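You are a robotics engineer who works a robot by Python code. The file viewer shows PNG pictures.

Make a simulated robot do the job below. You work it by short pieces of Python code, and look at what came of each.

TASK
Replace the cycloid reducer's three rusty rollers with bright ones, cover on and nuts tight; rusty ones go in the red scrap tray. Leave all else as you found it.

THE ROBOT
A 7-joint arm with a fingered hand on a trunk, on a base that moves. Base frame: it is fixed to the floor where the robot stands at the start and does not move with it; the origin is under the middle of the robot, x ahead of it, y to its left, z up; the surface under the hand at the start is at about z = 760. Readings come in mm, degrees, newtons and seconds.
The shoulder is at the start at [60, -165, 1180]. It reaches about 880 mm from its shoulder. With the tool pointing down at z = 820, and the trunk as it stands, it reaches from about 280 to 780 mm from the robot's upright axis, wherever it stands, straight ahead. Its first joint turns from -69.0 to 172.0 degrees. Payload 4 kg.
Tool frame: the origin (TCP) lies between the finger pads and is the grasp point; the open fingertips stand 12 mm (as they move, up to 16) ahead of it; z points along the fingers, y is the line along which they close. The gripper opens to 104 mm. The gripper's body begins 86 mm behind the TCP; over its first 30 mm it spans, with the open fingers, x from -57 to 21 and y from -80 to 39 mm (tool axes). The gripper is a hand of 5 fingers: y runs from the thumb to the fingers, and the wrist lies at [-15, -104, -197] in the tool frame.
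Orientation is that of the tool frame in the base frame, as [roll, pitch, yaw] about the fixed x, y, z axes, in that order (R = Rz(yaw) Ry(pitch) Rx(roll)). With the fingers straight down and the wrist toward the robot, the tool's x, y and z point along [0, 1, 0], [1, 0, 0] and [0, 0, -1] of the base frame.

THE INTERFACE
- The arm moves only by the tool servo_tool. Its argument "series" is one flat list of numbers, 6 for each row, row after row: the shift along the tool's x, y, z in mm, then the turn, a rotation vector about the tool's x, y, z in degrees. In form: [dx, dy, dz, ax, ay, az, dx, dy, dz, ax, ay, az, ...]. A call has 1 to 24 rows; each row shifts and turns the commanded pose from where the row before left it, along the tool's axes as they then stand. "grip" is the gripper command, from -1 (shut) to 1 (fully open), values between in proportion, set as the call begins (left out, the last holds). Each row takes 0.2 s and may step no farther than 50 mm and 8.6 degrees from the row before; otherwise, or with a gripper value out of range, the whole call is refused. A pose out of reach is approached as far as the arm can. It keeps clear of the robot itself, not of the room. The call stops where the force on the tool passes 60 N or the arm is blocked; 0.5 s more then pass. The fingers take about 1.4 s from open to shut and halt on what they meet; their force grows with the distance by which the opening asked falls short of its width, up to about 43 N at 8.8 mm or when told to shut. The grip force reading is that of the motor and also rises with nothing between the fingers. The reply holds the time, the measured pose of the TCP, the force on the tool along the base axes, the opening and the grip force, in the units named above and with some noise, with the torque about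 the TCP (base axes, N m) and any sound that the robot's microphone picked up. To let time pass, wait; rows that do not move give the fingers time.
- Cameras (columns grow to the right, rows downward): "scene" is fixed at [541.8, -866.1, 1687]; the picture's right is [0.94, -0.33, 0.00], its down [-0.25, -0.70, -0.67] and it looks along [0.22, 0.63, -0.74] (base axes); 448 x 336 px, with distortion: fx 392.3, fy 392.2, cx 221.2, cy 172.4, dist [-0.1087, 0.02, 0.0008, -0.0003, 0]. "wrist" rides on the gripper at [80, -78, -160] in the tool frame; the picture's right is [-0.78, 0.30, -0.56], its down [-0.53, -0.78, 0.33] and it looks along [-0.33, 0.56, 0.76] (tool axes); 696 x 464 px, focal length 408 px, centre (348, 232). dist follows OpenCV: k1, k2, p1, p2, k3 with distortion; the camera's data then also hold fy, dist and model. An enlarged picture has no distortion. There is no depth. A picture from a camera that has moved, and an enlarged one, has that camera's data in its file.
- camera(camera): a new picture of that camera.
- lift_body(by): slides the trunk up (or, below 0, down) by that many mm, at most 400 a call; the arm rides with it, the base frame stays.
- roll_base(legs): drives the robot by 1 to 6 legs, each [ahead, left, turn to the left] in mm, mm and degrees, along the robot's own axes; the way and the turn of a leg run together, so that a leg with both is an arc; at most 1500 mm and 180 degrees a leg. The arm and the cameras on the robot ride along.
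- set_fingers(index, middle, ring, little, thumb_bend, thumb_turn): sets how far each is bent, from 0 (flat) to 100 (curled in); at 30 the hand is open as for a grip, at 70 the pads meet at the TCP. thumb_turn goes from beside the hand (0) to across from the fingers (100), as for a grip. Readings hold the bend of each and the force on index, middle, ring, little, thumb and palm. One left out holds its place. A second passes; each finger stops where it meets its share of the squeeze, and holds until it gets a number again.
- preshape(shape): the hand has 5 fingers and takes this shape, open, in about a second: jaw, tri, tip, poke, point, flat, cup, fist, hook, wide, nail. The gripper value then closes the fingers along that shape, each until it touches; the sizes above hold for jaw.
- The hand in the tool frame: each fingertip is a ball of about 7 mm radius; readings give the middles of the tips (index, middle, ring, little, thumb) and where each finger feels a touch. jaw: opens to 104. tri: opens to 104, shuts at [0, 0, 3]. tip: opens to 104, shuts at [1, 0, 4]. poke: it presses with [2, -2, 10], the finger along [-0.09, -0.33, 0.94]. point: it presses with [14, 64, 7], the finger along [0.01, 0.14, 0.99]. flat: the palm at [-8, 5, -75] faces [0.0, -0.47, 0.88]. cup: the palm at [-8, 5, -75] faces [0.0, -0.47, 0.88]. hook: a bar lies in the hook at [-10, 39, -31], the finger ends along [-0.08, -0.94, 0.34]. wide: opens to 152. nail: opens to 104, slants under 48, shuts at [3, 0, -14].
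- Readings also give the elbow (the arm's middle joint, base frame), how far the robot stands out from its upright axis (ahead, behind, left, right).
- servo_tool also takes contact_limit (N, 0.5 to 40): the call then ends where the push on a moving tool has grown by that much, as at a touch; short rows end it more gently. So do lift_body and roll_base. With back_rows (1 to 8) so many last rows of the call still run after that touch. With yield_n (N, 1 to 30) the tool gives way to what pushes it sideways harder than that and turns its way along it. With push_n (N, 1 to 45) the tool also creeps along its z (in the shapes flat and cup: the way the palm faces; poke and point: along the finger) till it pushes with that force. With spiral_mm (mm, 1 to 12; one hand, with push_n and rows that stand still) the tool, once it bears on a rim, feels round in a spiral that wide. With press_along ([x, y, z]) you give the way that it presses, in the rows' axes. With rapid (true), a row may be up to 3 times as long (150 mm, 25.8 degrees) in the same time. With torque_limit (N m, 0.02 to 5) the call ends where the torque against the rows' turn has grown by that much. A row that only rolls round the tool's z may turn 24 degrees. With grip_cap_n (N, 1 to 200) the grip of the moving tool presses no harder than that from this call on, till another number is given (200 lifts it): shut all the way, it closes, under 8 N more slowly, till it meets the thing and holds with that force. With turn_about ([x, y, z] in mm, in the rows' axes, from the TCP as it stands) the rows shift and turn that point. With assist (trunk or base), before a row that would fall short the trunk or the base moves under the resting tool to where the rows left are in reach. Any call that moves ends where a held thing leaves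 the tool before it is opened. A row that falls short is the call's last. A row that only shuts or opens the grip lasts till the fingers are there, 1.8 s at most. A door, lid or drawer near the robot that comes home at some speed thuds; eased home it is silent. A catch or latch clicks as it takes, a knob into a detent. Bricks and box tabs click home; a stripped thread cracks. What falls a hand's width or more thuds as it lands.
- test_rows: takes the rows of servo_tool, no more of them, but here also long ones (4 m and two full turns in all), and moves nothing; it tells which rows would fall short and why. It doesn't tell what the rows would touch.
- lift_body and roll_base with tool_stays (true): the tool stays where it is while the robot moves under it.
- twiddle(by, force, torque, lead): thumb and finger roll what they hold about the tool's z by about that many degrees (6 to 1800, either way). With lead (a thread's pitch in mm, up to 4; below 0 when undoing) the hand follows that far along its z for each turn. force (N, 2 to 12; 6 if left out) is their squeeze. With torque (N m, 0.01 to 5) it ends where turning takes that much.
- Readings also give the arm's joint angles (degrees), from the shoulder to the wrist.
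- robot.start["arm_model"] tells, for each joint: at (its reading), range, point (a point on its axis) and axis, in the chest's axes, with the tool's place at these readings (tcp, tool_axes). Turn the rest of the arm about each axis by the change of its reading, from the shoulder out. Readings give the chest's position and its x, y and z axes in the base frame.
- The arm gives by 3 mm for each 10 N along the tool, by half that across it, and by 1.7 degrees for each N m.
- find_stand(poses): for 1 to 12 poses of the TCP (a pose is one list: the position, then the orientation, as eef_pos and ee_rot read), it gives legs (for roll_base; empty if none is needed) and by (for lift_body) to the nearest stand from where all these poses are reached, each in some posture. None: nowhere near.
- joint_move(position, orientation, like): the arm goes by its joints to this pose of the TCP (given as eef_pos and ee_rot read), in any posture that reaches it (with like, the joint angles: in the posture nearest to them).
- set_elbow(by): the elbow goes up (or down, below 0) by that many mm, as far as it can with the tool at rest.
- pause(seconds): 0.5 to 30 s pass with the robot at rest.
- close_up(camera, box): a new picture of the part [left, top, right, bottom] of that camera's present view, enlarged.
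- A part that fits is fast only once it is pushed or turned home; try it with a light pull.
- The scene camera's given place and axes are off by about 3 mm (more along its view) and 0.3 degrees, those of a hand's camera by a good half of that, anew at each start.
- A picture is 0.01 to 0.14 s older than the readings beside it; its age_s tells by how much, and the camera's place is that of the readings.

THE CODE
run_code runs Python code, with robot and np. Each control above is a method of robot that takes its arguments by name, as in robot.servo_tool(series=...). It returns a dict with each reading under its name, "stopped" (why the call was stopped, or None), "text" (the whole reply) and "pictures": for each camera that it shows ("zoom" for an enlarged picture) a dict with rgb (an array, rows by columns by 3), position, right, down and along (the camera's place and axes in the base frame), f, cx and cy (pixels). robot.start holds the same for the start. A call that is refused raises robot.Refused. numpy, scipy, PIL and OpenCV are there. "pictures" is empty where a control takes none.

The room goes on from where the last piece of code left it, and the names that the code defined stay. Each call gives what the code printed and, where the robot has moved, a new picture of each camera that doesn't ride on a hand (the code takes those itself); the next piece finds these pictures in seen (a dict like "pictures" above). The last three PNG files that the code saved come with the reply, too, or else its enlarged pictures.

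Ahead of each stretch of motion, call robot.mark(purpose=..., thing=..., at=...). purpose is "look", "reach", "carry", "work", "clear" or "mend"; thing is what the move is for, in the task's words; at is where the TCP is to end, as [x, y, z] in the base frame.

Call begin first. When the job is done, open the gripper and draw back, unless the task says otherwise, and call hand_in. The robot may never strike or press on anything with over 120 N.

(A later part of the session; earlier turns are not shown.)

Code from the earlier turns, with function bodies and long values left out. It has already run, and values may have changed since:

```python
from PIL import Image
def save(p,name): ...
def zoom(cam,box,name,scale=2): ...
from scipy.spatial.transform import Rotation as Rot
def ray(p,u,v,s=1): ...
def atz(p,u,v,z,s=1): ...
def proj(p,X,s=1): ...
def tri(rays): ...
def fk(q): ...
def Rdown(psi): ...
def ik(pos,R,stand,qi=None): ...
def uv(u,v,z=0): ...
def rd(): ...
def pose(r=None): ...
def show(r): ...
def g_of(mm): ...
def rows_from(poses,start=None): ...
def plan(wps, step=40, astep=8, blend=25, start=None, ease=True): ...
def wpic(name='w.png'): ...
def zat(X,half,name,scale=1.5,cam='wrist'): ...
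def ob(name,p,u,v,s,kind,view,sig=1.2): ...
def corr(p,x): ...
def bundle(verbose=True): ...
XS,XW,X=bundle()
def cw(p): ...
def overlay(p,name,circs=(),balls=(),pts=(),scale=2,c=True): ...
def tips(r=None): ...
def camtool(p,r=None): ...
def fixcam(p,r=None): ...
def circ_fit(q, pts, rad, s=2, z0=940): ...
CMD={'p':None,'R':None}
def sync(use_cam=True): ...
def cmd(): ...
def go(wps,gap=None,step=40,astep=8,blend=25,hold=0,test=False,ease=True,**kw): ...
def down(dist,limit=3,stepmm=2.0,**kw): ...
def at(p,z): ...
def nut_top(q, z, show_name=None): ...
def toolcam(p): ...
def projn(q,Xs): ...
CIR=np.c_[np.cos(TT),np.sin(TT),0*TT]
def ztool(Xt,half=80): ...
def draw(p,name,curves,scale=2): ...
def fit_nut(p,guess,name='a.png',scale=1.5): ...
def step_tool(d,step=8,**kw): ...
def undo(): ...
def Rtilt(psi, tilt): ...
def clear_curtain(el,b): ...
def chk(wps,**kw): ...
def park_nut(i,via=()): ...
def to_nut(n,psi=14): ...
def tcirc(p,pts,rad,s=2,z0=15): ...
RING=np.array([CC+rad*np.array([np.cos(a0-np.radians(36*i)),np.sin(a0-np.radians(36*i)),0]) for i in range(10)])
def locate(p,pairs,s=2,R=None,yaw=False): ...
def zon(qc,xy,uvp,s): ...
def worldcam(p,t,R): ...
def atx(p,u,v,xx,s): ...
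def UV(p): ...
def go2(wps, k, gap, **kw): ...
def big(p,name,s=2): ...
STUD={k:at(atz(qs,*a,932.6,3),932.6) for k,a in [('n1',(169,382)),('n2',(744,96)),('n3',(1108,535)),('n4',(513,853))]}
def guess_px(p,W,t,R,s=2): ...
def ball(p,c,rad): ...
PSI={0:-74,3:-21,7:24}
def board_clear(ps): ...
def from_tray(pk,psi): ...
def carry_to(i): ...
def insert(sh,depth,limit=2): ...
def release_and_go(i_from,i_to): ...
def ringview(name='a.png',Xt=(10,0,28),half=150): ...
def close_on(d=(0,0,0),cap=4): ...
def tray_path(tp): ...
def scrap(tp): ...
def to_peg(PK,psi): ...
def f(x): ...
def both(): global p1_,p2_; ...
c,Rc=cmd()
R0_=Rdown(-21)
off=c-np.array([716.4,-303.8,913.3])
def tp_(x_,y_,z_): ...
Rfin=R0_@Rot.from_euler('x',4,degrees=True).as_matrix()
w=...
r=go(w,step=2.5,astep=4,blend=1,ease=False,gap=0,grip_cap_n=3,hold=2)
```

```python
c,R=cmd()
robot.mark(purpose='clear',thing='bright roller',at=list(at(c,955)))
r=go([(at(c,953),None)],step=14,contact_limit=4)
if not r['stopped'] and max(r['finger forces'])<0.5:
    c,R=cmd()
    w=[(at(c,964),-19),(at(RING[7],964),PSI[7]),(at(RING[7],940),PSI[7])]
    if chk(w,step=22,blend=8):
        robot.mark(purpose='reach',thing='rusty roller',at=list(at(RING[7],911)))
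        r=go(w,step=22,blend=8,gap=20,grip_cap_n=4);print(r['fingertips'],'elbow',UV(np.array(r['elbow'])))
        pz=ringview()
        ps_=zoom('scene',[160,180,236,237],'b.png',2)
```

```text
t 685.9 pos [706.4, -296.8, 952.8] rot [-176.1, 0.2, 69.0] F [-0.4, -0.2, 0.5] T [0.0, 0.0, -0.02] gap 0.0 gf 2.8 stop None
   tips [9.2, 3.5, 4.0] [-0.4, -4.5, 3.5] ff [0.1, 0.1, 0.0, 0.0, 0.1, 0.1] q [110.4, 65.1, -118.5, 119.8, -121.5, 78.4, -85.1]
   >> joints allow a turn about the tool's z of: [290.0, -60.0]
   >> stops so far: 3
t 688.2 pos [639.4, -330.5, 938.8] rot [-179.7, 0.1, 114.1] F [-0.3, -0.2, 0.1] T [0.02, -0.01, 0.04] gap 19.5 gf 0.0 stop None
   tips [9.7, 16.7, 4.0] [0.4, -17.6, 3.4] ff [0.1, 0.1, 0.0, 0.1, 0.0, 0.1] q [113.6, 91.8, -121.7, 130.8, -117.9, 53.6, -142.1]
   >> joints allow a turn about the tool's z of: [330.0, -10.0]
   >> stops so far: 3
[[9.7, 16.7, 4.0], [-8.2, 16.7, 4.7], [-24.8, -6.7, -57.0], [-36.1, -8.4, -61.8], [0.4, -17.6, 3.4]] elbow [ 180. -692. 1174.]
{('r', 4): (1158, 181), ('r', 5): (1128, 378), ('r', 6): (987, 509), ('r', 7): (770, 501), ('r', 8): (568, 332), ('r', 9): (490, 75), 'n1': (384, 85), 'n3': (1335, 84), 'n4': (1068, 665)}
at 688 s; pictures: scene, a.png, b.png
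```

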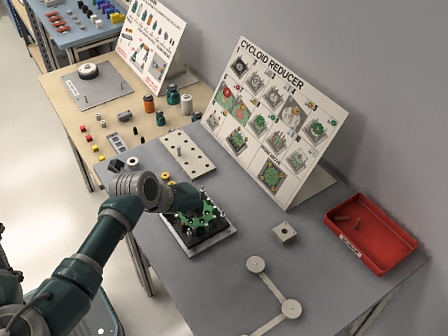

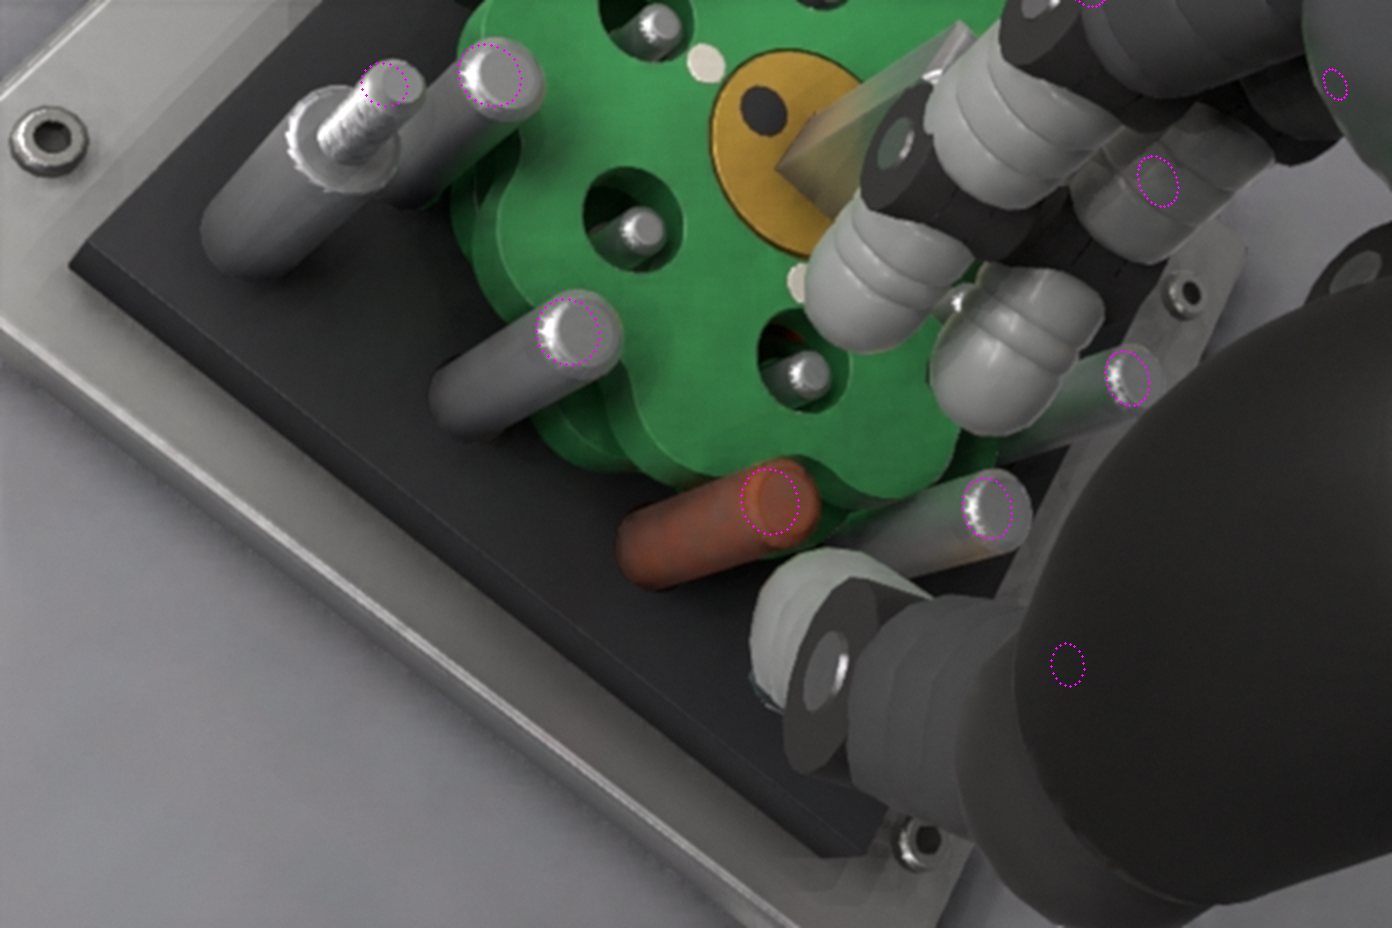

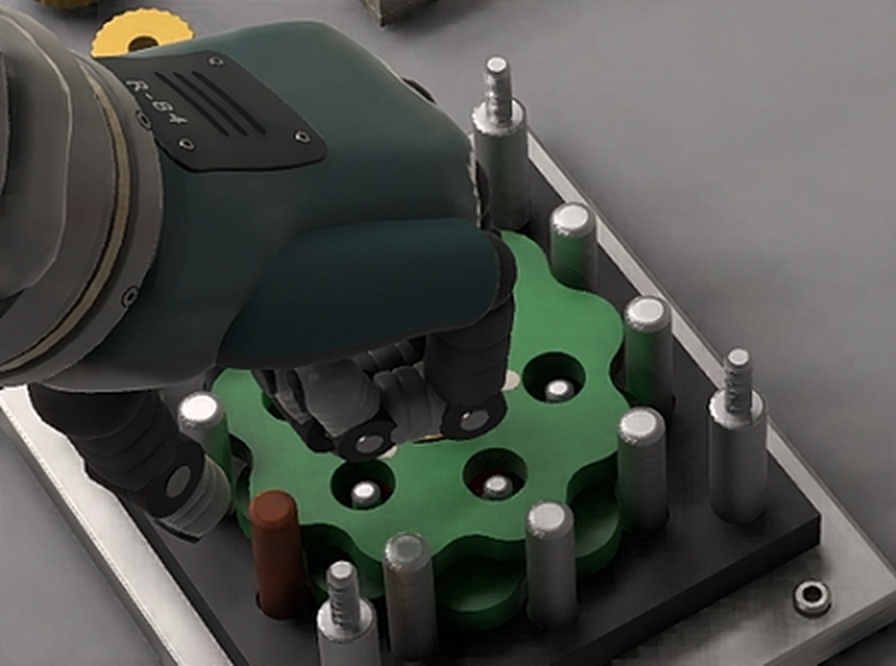

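```python
tl,res=locate(pz,[(RING[7],(786,498)),(RING[8],(584,329)),(RING[9],(505,73)),(RING[6],(1002,508)),(RING[5],(1141,376)),(STUD['n1'],(397,83)),(X['s1'],(52,136))],yaw=True);print(tl,res)
R=pose()[1];xr=R.T@(RING[7]-tl[:3]);xr=atz(toolcam(pz),786,498,xr[2],2);print(xr)
RT=np.array([0.2,1.4,-2.4])
r=step_tool(xr-RT,step=8,contact_limit=2.5)
pz=ztool([10,10,12],130);draw(pz,'a.png',[RT+3.6*CIR[::6]])
```

```text
[ 638.3 -329.7  937.8   -0.1] [-0.4  0.7 -0.2  0.5 -0.1  0.3 -0.3 -0.9 -0.4  0.   2.3 -0.  -1.6 -0.7 -0. ]
[ 0.1 -0.1 23.5]
t 689.8 pos [636.6, -329.3, 913.4] rot [-179.7, 0.2, 114.1] F [-0.6, 0.0, 0.0] T [0.0, 0.02, -0.01] gap 19.5 gf 0.0 stop None
   tips [9.7, 16.7, 4.0] [0.4, -17.6, 3.4] ff [0.0, 0.0, 0.1, 0.0, 0.0, 0.0] q [110.3, 91.1, -123.8, 130.1, -122.7, 49.7, -139.4]
   >> joints allow a turn about the tool's z of: [330.0, -10.0]
   >> stops so far: 3
at 690 s; pictures: scene, a.png
```

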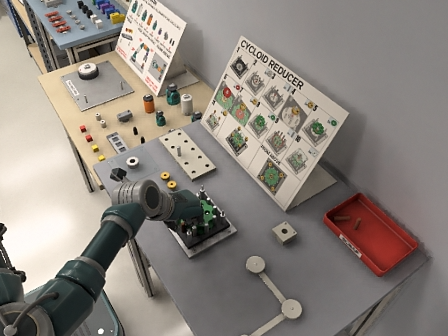

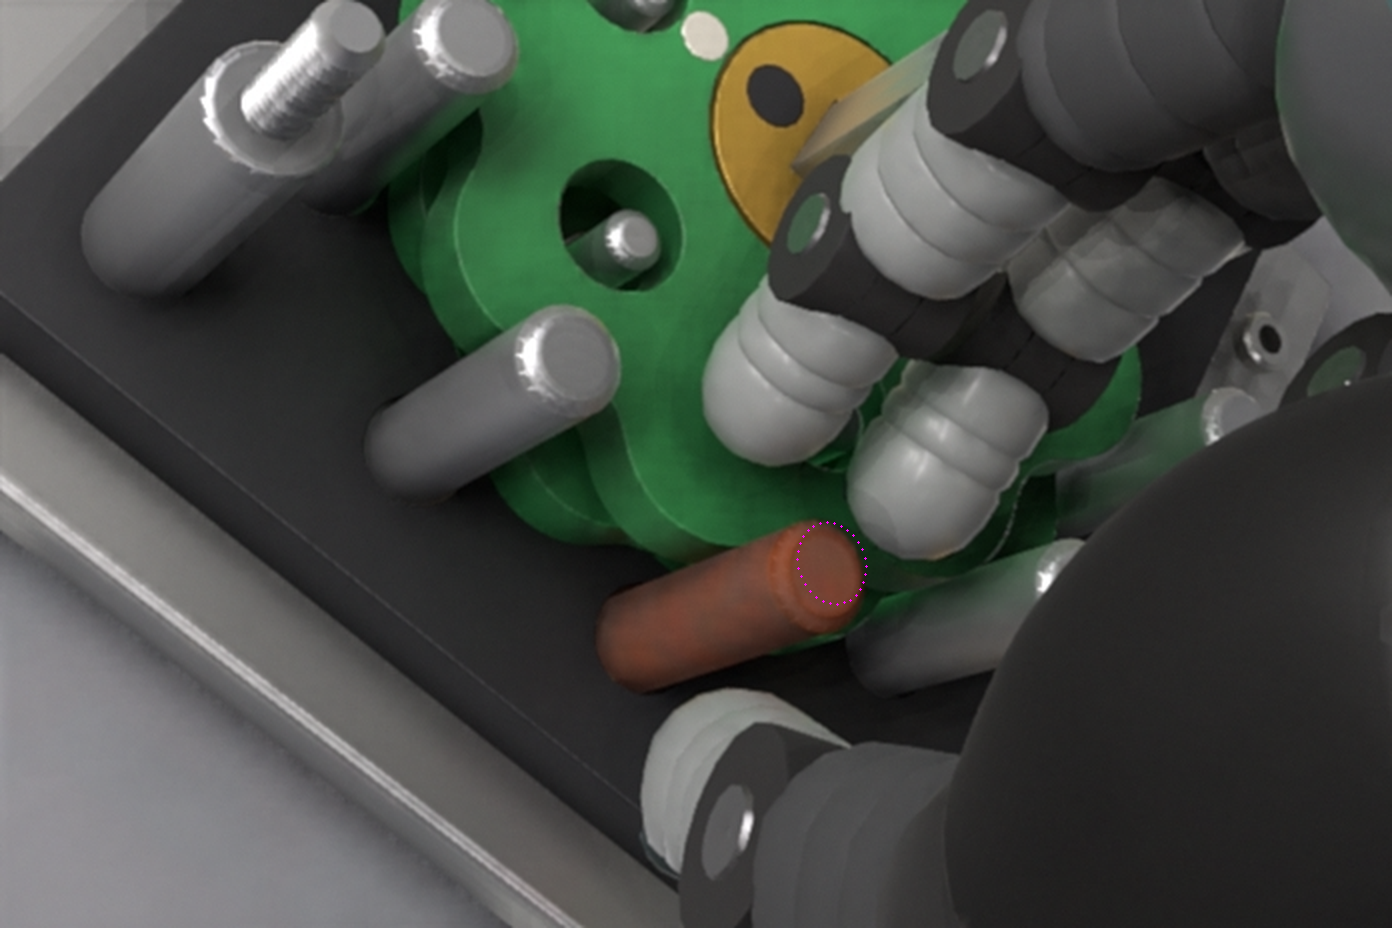

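```python
def close_on(d=(0,0,0),cap=3.5,gap=2.2):
    r=robot.servo_tool(series=[float(a) for a in d]+[0,0,0]+[0.]*24,grip=g_of(gap),grip_cap_n=cap);show(r);CMD['p']=CMD['p']+CMD['R']@np.array(d,float)
    f=r['finger forces'];print(r['fingertips']);return min(f[0],f[1],f[4])>0.7
ok=close_on([0.1,-0.3,0.6]);print(ok)
pz=ztool([10,10,12],130);draw(pz,'a.png',[RT+3.6*CIR[::6]])
```

```text
t 691.9 pos [636.1, -330.6, 913.2] rot [-179.7, 0.2, 114.1] F [0.5, -0.6, -0.1] T [0.0, -0.05, 0.0] gap 2.8 gf 3.1 stop None
   tips [9.0, 7.8, 3.8] [-0.2, -8.9, 3.1] ff [1.6, 1.9, 0.1, 0.0, 2.1, 0.0] q [110.2, 91.3, -123.8, 130.2, -122.8, 49.7, -139.4]
   >> mean force: [0.26, 0.04, -0.07]
   >> touch: [[3.5, 5.2, 3.5], [-3.9, 4.4, 4.1], -, -, [-0.3, -3.0, 3.4]]
   >> joints allow a turn about the tool's z of: [330.0, -10.0]
   >> stops so far: 3
[[9.0, 7.8, 3.8], [-9.3, 6.7, 4.6], [-25.2, -7.1, -60.8], [-36.9, -6.9, -67.2], [-0.2, -8.9, 3.1]]
True
at 692 s; pictures: scene, a.png
```

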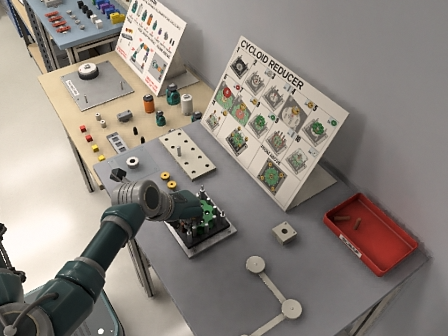

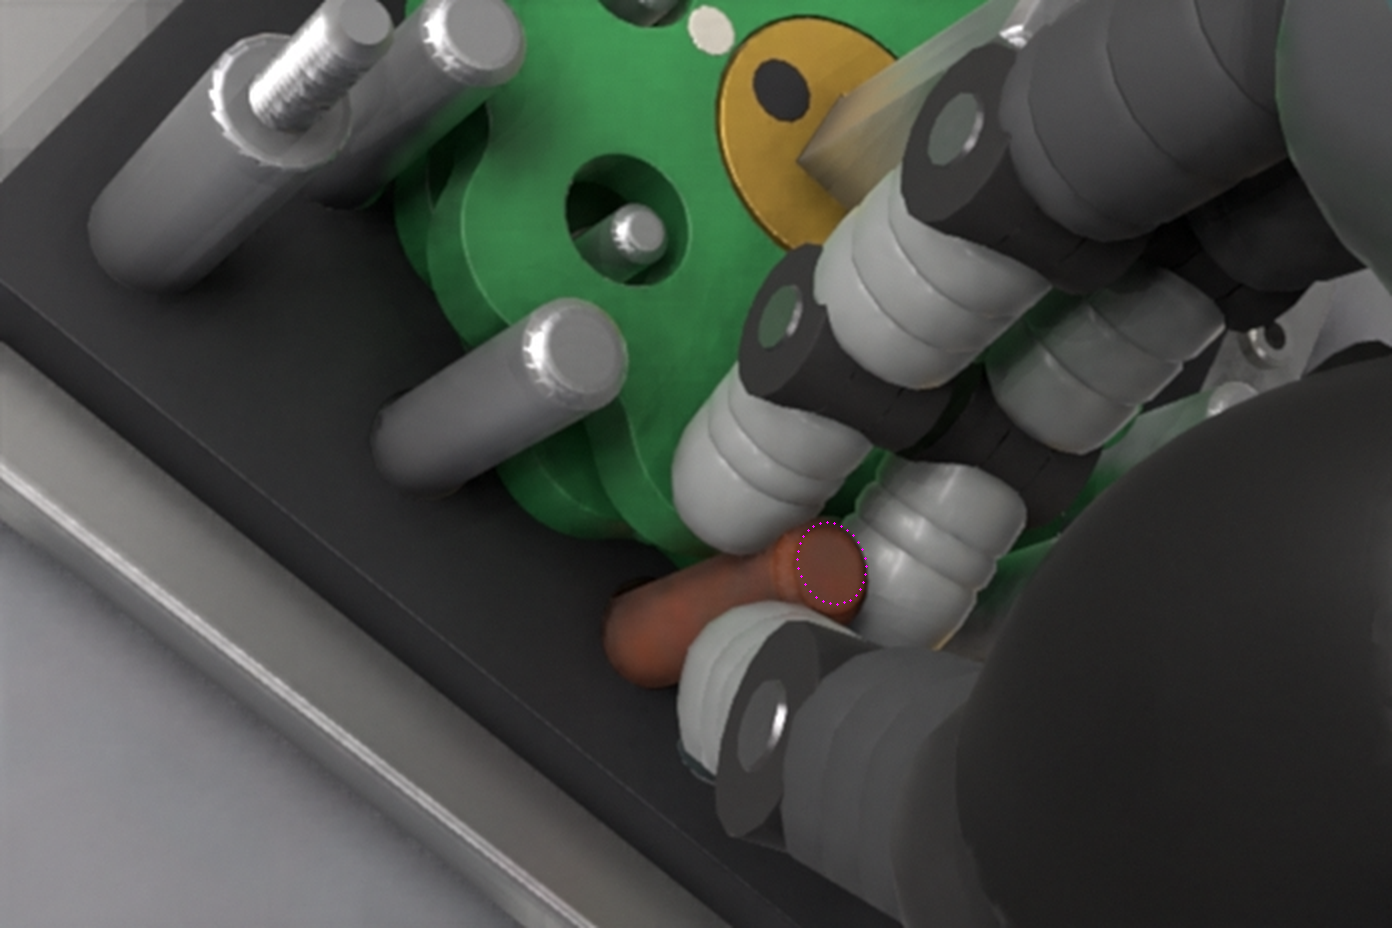

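```python
robot.mark(purpose='carry',thing='rusty roller',at=list(uv(914,-657,907)))
c,R=cmd()
r=go([(at(c,c[2]+44),None)],step=5,contact_limit=5);print(r['fingertips'])
pzh7=ztool([5,5,25],110);big(pzh7,'c.png',1.5)
if not r['stopped'] and r['finger forces'][4]>0.8:
    def tray_path(tp):
        c=cmd()[0];Rt=Rtilt(-12,24)
        return [(at(c,994),15),(uv(730,-595,1000),Rtilt(-5,10)),(tp+uv(-25,6,55),Rt),(tp,Rt)]
    if scrap(uv(914,-657,907)):
        PK=X['p2'];pz=to_peg(PK,5)
        p=zoom('scene',[315,185,425,285],'b.png',2)
```

```text
t 694.6 pos [636.9, -329.7, 956.5] rot [-179.7, 0.2, 114.1] F [0.7, 1.1, -0.8] T [-0.02, -0.02, -0.01] gap 0.8 gf 0.8 stop None
   tips [8.2, 9.0, 4.7] [0.8, -10.0, 2.3] ff [1.3, 1.2, 0.0, 0.1, 1.4, 0.0] q [113.4, 92.3, -117.4, 131.4, -114.6, 56.5, -143.6]
   >> touch: [[4.1, 4.9, 4.7], [-3.5, 4.0, 4.0], -, -, [-0.3, -3.2, 3.3]]
   >> joints allow a turn about the tool's z of: [330.0, -10.0]
   >> stops so far: 3
[[8.2, 9.0, 4.7], [-8.3, 6.6, 3.8], [-25.0, -6.5, -57.5], [-35.5, -8.2, -64.5], [0.8, -10.0, 2.3]]
(20, ((80, -78, -160), 827, -525, 1021))
at 695 s; pictures: scene, c.png
```

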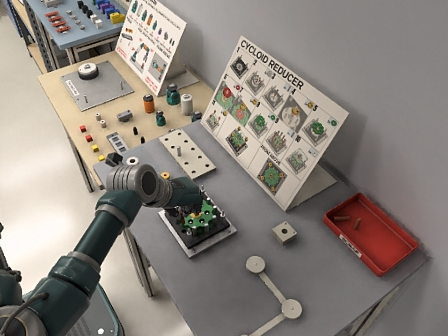

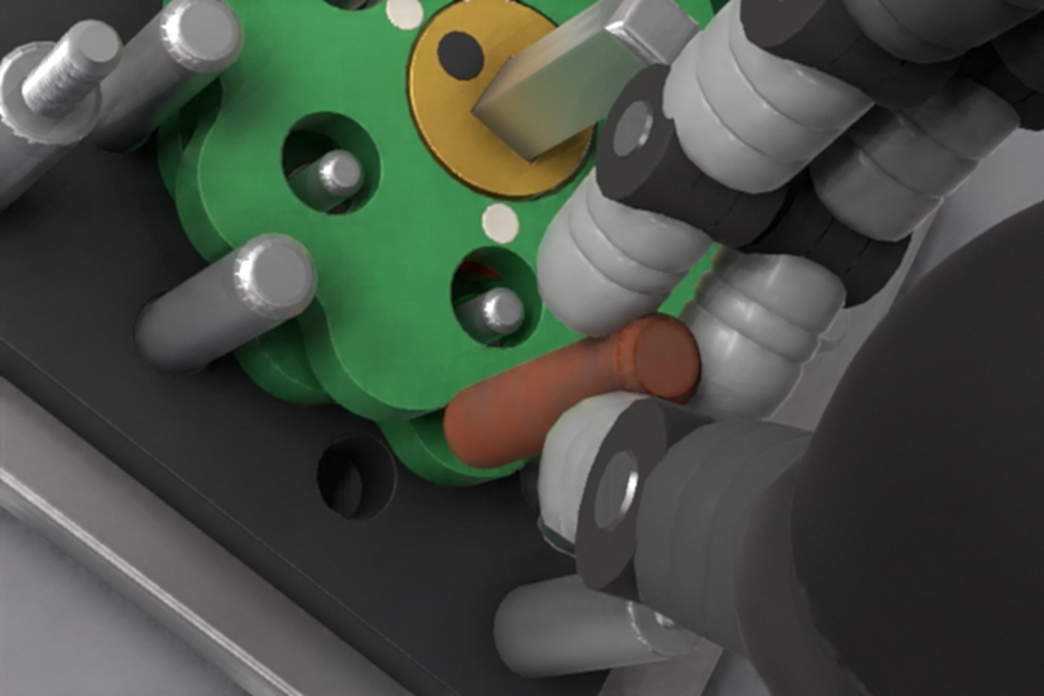

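```python
if scrap(uv(900,-663,909)):
    PK=X['p2'];pz=to_peg(PK,5)
    p=zoom('scene',[315,185,425,285],'b.png',2)
```

```text
(33, ((80, -78, -160), 813, -531, 1023))
t 698.8 pos [1033.8, -426.1, 909.7] rot [156.0, 0.4, 78.0] F [0.8, -0.1, -0.3] T [0.0, 0.01, -0.01] gap 1.7 gf 1.0 stop None
   tips [8.2, 9.0, 4.7] [0.8, -10.0, 2.3] ff [1.2, 1.0, 0.1, 0.0, 1.3, 0.0] q [86.5, 42.9, -114.7, 43.8, -136.2, 23.9, -105.4]
   >> touch: [[3.6, 5.1, 4.1], [-4.3, 4.3, 4.0], -, -, [0.2, -3.4, 2.3]]
   >> joints allow a turn about the tool's z of: [50.0, -10.0]
   >> stops so far: 3
t 700.6 pos [1033.9, -425.7, 909.3] rot [156.0, 0.4, 78.0] F [0.0, 0.2, -0.1] T [-0.01, -0.01, -0.01] gap 21.4 gf 0.0 stop None
   tips [8.8, 19.3, 5.1] [0.3, -19.7, 2.4] ff [0.0, 0.0, 0.0, 0.0, 0.1, 0.0] q [86.4, 42.9, -114.7, 43.7, -136.1, 23.8, -105.5]
   >> mean force: [-0.1, -0.13, -0.09]
   >> joints allow a turn about the tool's z of: [50.0, -10.0]
   >> stops so far: 3
(48, ((80, -78, -160), 806, -529, 1042))
t 705.1 pos [699.6, -66.6, 930.9] rot [179.8, 0.3, 95.0] F [0.2, 0.2, -0.7] T [0.01, 0.02, -0.01] gap 21.4 gf 0.1 stop None
   tips [8.8, 19.3, 5.1] [0.3, -19.7, 2.4] ff [0.0, 0.0, 0.0, 0.1, 0.0, 0.0] q [100.5, 33.2, -112.0, 111.1, -126.7, 73.0, -82.6]
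   >> joints allow a turn about the tool's z of: [290.0, -60.0]
   >> stops so far: 3
{'h1': [-150.0, 325.0], 'h2': [257.0, 469.0], 'h4': [909.0, 698.0], 'h5': [1173.0, 791.0], 'h7': [391.0, 85.0], 'h8': [701.0, 223.0], 'h10': [1213.0, 450.0]}
at 705 s; pictures: scene, a.png, b.png
```

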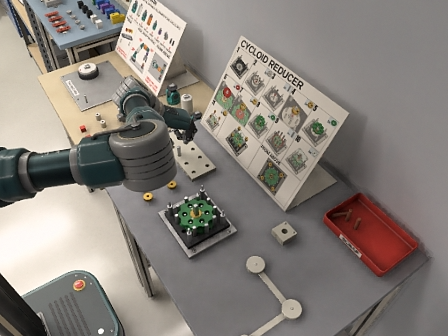

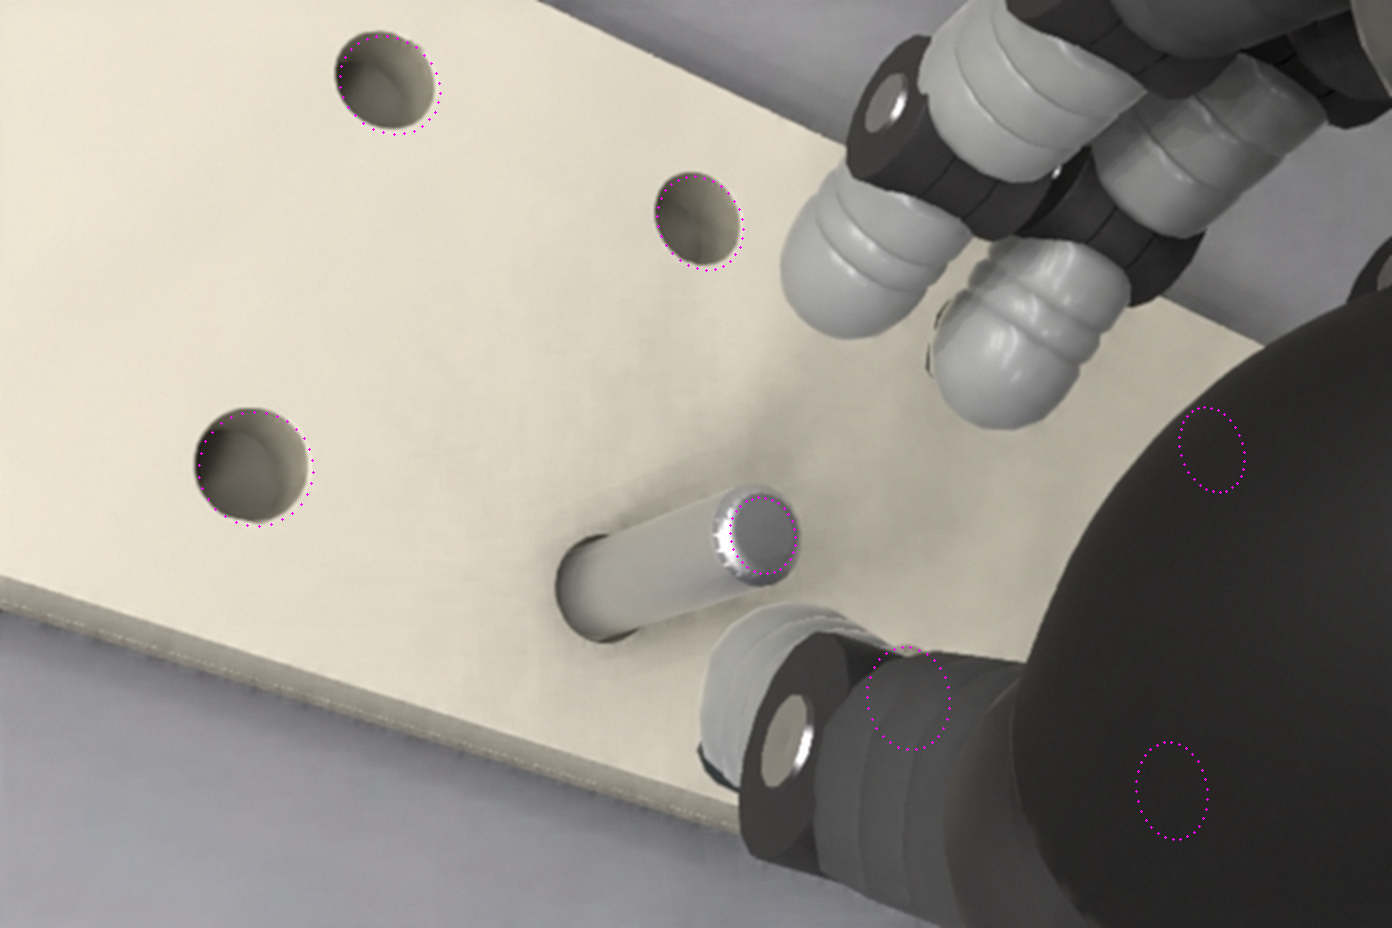

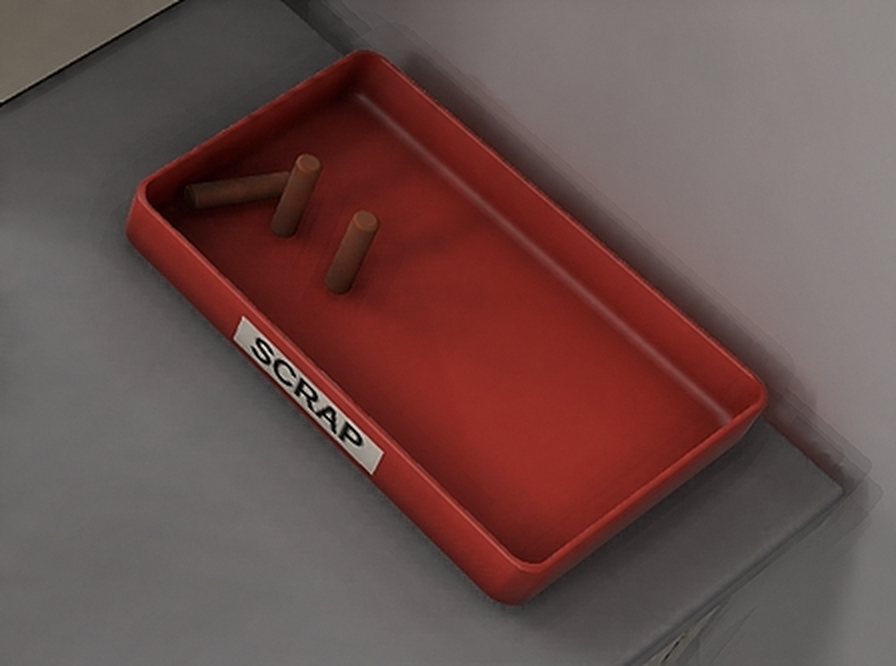

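```python
tl,res=locate(pz,[(X['p2'],(762,531)),(X['h2'],(251,465)),(X['h7'],(385,80)),(X['h8'],(697,218))],yaw=True);print(tl,res)
R=pose()[1];xr=R.T@(PK-tl[:3]);xr=atz(toolcam(pz),762,531,xr[2],2);print('top in tool',xr)
RT=np.array([0.2,1.4,-2.8])
r=step_tool(xr-RT+[0,-0.4,0],step=10)
pz=ztool([10,10,12],130);draw(pz,'a.png',[RT+3.6*CIR[::6],RT+[0,0,32.6]+5.7*CIR[::6]])
```

```text
[699.9 -67.4 929.8  -0.2] [-0.5  0.1  0.3  0.3 -0.  -0.2  0.3 -0.2 -0.1]
top in tool [-0.3 -1.3 21.3]
t 706.4 pos [695.9, -68.4, 906.6] rot [179.8, 0.3, 95.0] F [-0.2, -0.6, -0.1] T [-0.03, -0.04, 0.01] gap 21.4 gf 0.0 stop None
   tips [8.8, 19.3, 5.1] [0.3, -19.7, 2.4] ff [0.0, 0.0, 0.0, 0.0, 0.1, 0.0] q [97.9, 32.9, -113.3, 110.9, -130.0, 72.1, -80.7]
   >> joints allow a turn about the tool's z of: [290.0, -50.0]
   >> stops so far: 3
at 706 s; pictures: scene, a.png
```

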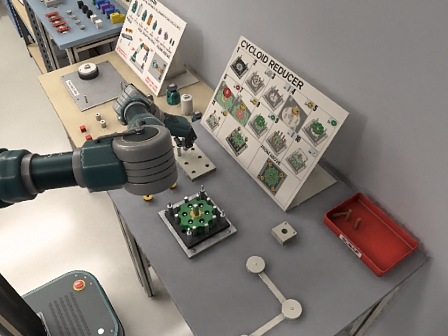

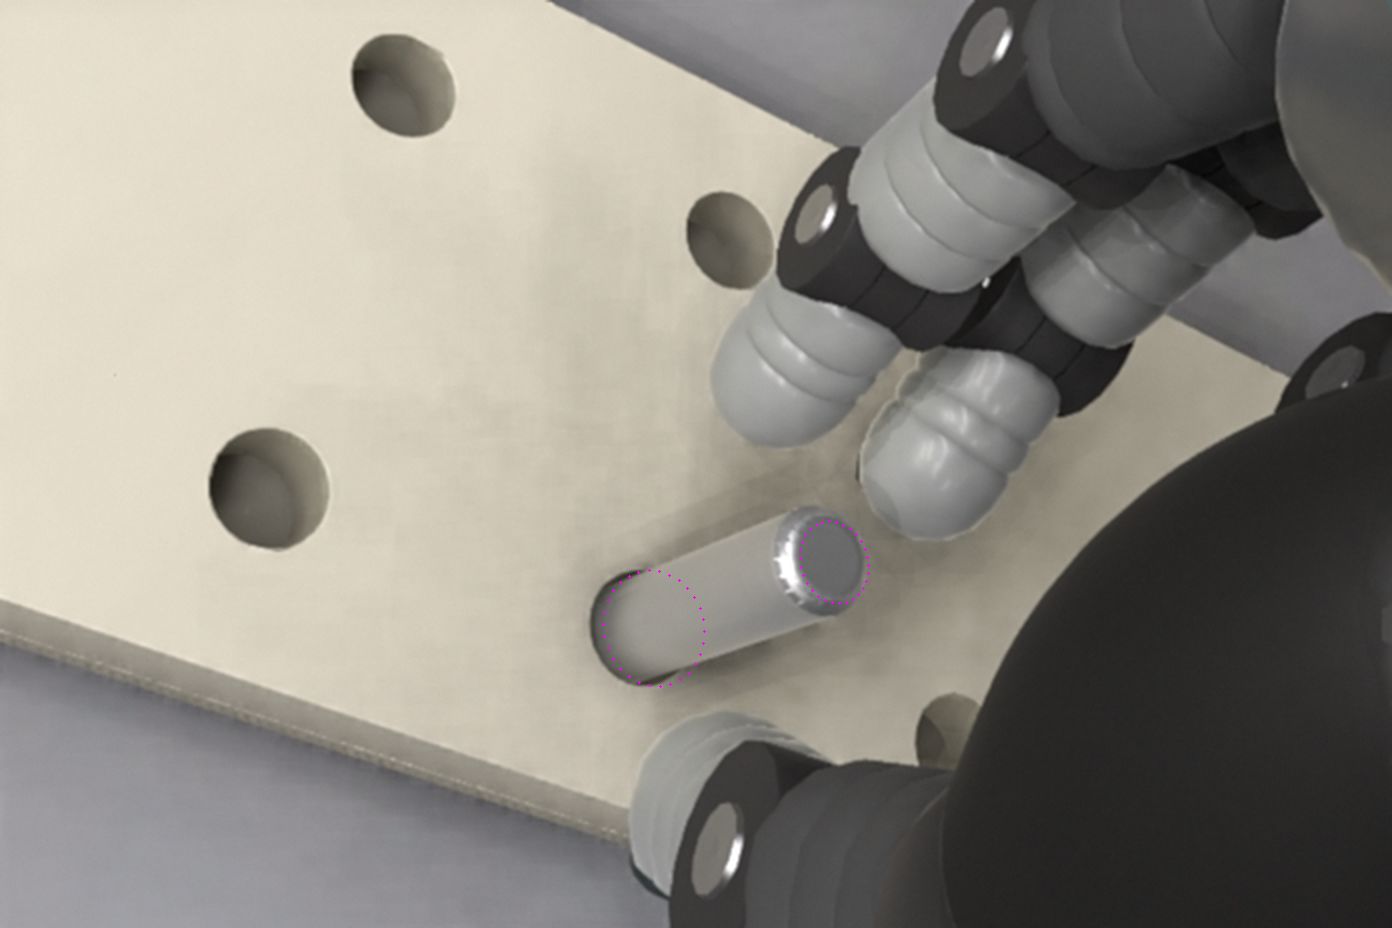

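```python
ok=close_on([0.4,0.2,0.5],cap=3.5,gap=1.7);print(ok)
if ok:
    robot.mark(purpose='carry',thing='bright roller',at=list(at(RING[7],912)))
    c,R=cmd()
    r=go([(at(c,c[2]+16),None)],step=6,contact_limit=5);print(r['fingertips'])
pz=ztool([5,5,25],110);big(pz,'a.png')
```

```text
t 708.3 pos [698.1, -67.5, 905.4] rot [179.8, 0.3, 95.0] F [-0.1, -0.2, -1.0] T [0.03, -0.04, -0.01] gap 0.0 gf 3.3 stop None
   tips [9.7, 4.4, 4.2] [1.3, -9.3, 3.1] ff [2.2, 3.6, 0.0, 0.1, 3.3, 0.0] q [97.8, 32.8, -113.3, 110.8, -130.1, 72.1, -80.6]
   >> mean force: [-0.34, -0.24, 0.18]
   >> touch: [[2.0, 2.2, 3.8], [-4.7, 5.6, 3.7], -, -, [-1.9, -3.4, 3.0]]
   >> joints allow a turn about the tool's z of: [290.0, -50.0]
   >> stops so far: 3
[[9.7, 4.4, 4.2], [-9.3, 9.0, 4.7], [-24.3, -6.8, -61.1], [-36.6, -6.8, -67.5], [1.3, -9.3, 3.1]]
True
t 710.4 pos [695.8, -67.8, 922.8] rot [179.8, 0.3, 95.0] F [-0.5, 0.9, 0.3] T [-0.02, 0.0, 0.02] gap 0.0 gf 2.8 stop None
   tips [8.7, 3.4, 4.5] [-0.1, -8.8, 3.2] ff [1.3, 3.8, 0.0, 0.0, 3.5, 0.0] q [99.4, 33.2, -112.3, 111.6, -128.2, 73.1, -81.6]
   >> touch: [[4.4, 2.4, 5.7], [-4.5, 5.2, 4.4], -, -, [-1.5, -2.5, 2.8]]
   >> joints allow a turn about the tool's z of: [290.0, -60.0]
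   >> stops so far: 3
[[8.7, 3.4, 4.5], [-9.4, 7.6, 4.7], [-25.2, -5.9, -62.4], [-36.6, -6.8, -67.5], [-0.1, -8.8, 3.2]]
at 710 s; pictures: scene, a.png
```

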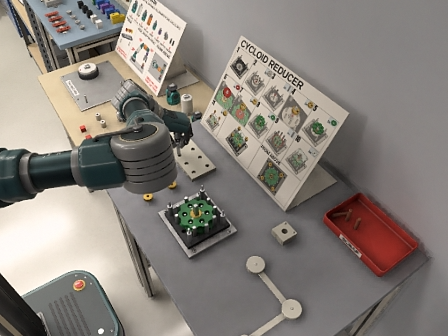

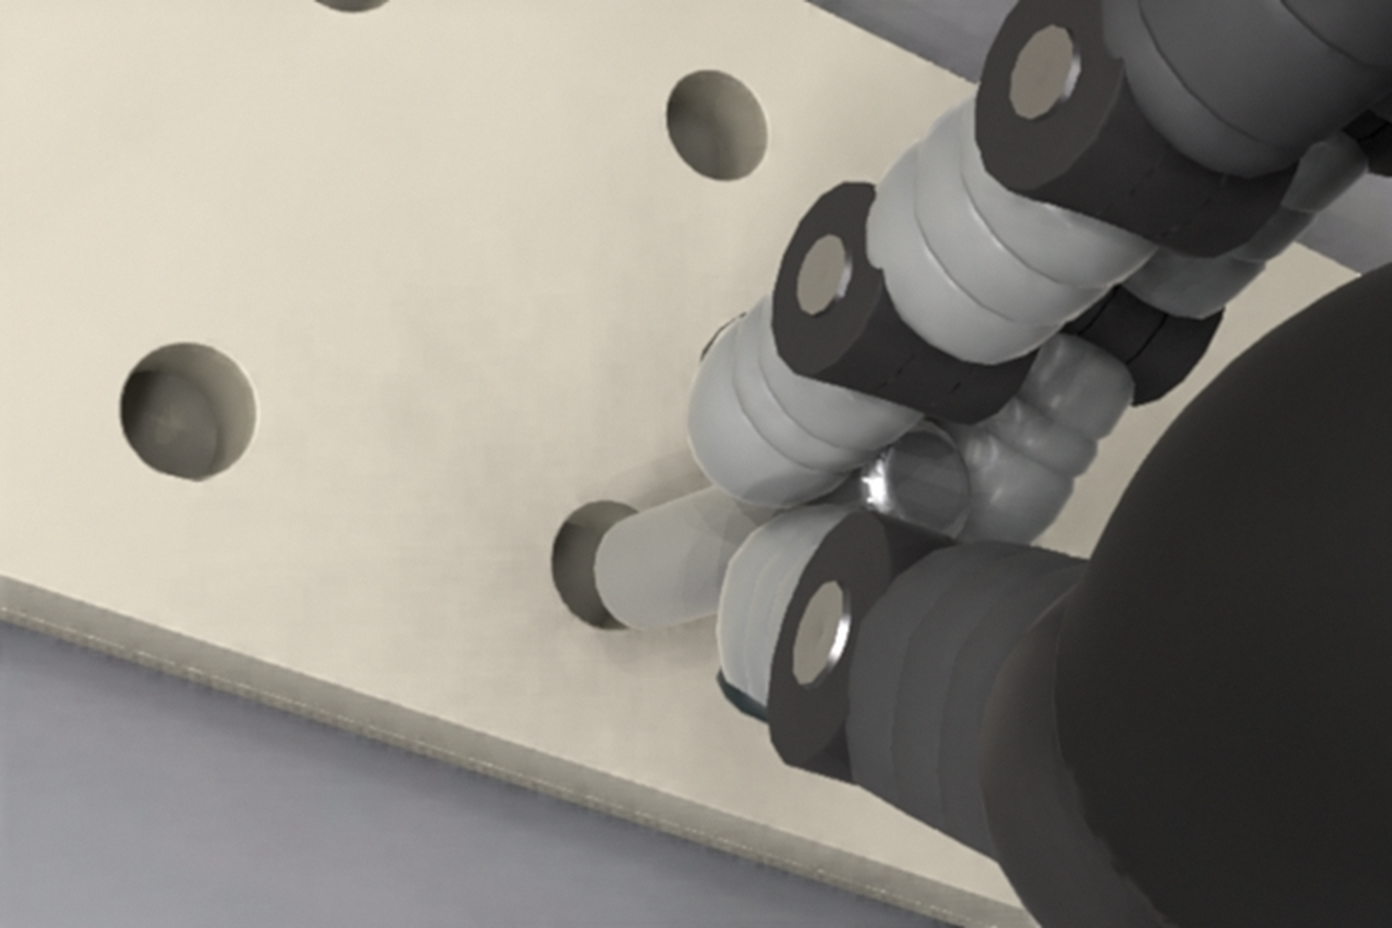

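```python
c,R=cmd()
w=[(at(c,978),None),(at(RING[7],993),PSI[7]),(at(RING[7],958),PSI[7])]
if chk(w,step=34,blend=15):
    r=go(w,step=34,blend=15,grip_cap_n=2);print(r['fingertips'])
pz_b=ztool([5,5,25],110);big(pz_b,'b.png')
pz=ringview('a.png',(15,5,45),150)
```

```text
t 713.8 pos [638.5, -329.8, 956.8] rot [-179.8, 0.3, 114.0] F [-0.6, -0.2, -0.3] T [0.02, 0.03, 0.02] gap 0.0 gf 2.3 stop None
   tips [8.3, 4.2, 4.3] [0.5, -8.9, 4.0] ff [2.2, 4.2, 0.0, 0.0, 3.0, 0.0] q [108.9, 91.7, -113.9, 131.2, -115.6, 55.8, -142.7]
   >> touch: [[2.5, 3.1, 3.4], [-4.2, 5.0, 5.5], -, -, [-0.9, -2.4, 3.2]]
   >> joints allow a turn about the tool's z of: [330.0, -10.0]
   >> stops so far: 3
[[8.3, 4.2, 4.3], [-9.4, 7.6, 4.7], [-24.9, -5.8, -59.7], [-36.2, -8.4, -65.2], [0.5, -8.9, 4.0]]
{('r', 3): (1103, 62), ('r', 4): (1170, 251), ('r', 5): (1137, 439), ('r', 6): (1000, 564), ('r', 7): (792, 560), ('r', 8): (601, 402), ('r', 9): (528, 161), 'n1': (425, 177), 'n3': (1338, 159), 'n4': (1068, 713)}
at 714 s; pictures: scene, b.png, a.png
```

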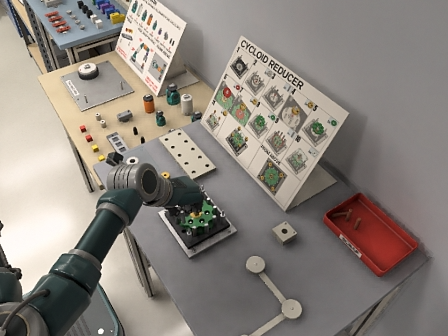

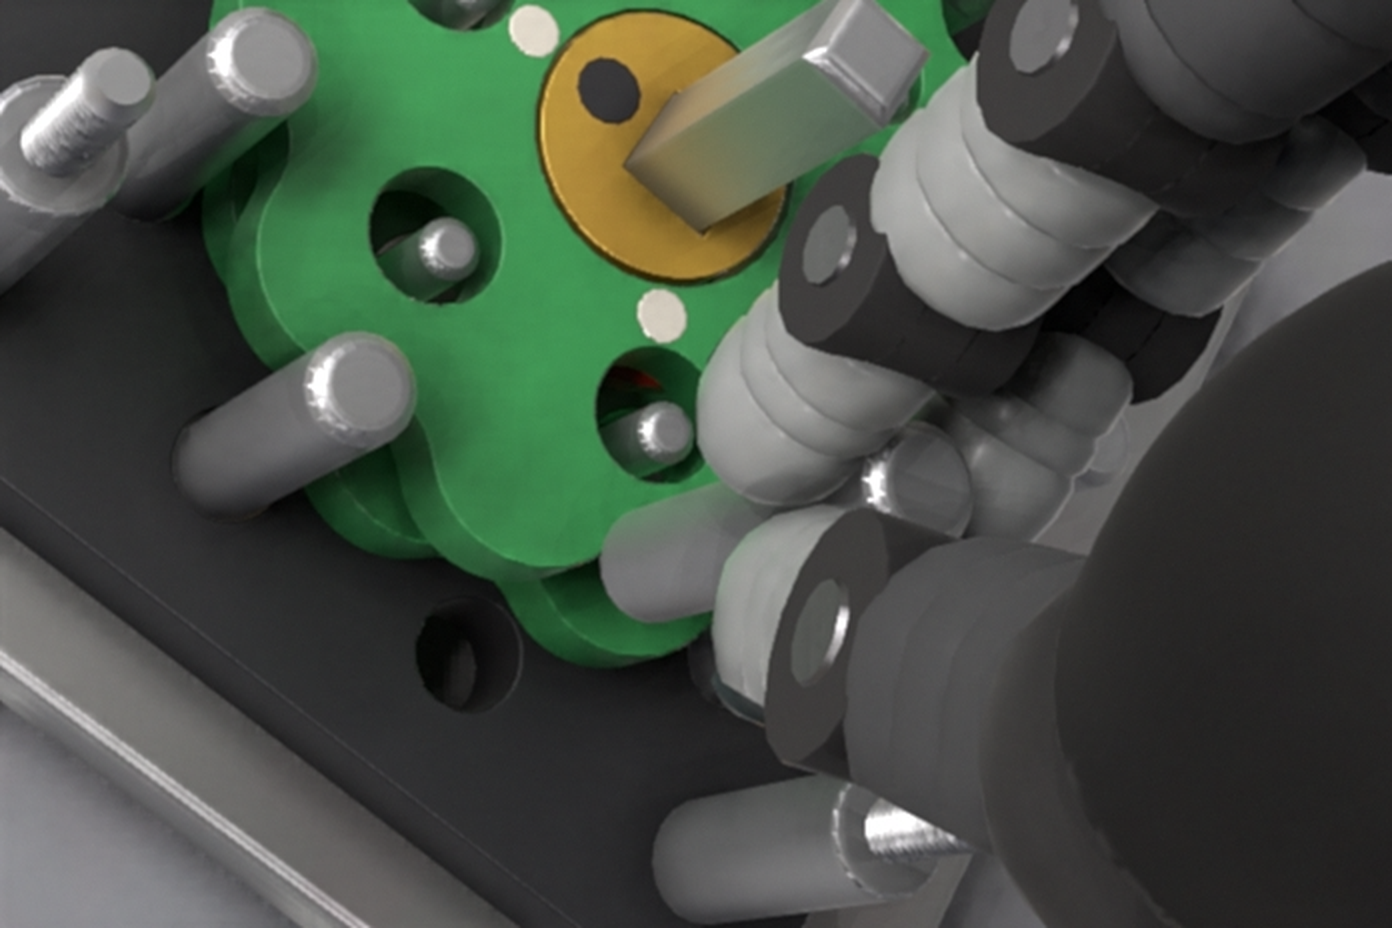

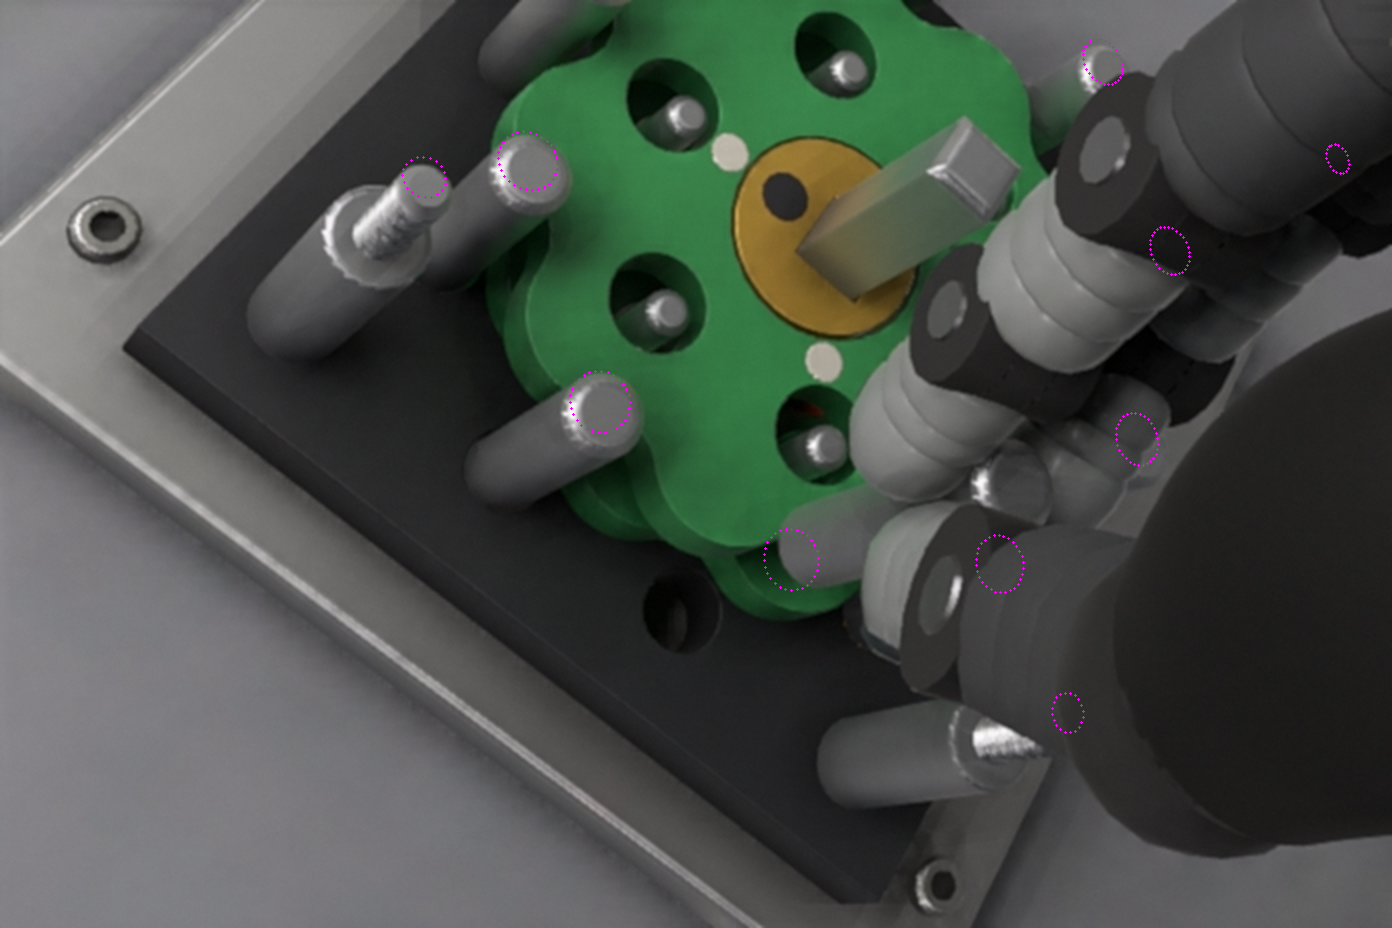

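```python
tl,res=locate(pz,[(RING[8],(607,407)),(RING[9],(533,167)),(RING[3],(1106,66)),(STUD['n1'],(427,185)),(X['s1'],(105,226)),(X['s4'],(941,886))],yaw=True);print(tl,res)
q=toolcam(pz_b);R=pose()[1];h=R.T@(at(RING[7],881.5)-tl[:3]);h2=atz(q,469,654,h[2],2)
top=atz(q,928,479,-3,2);low=atz(q,650,565,38.5,2);print('top',top,'low',low,'hole',h,h2)
sh=h2-low;print(sh)
c,R=cmd()
r=go([(c+R@np.array([sh[0],sh[1]-0.2,10]),None),(c+R@np.array([sh[0],sh[1],sh[2]-4.5]),None)],step=6,blend=2,contact_limit=2);print(r['fingertips'])
pz=ztool([8,3,25],110);Image.fromarray(pz['rgb']).resize((1392,928),Image.LANCZOS).point(lambda v:255*(v/255)**0.7).save('a.png')
```

```text
[ 638.9 -328.8  956.2   -0.1] [-1.   1.5 -0.4  0.5  0.8  0.5  0.8  0.3 -0.5 -1.7  0.5 -1.4 -0. ]
top [-1.5  1.  -3. ] low [-0.1  1.  38.5] hole [-0.1 -1.1 74.7] [-0.6 -1.5 74.7]
[-0.5 -2.4 36.2]
t 715.8 pos [637.7, -331.2, 925.5] rot [-179.8, 0.3, 114.0] F [-0.1, 0.6, -0.9] T [-0.02, 0.02, 0.03] gap 0.0 gf 2.0 stop None
   tips [8.3, 4.2, 4.3] [0.5, -8.9, 4.0] ff [2.2, 4.2, 0.1, 0.0, 2.8, 0.0] q [104.9, 91.6, -116.5, 130.7, -121.2, 51.1, -140.3]
   >> touch: [[2.7, 2.7, 4.0], [-4.5, 5.3, 5.2], -, -, [-0.5, -3.0, 3.0]]
   >> joints allow a turn about the tool's z of: [330.0, -10.0]
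   >> stops so far: 3
[[8.3, 4.2, 4.3], [-8.7, 8.7, 3.5], [-24.9, -5.8, -59.7], [-36.2, -8.4, -65.2], [0.5, -8.9, 4.0]]
at 716 s; pictures: scene, a.png
```

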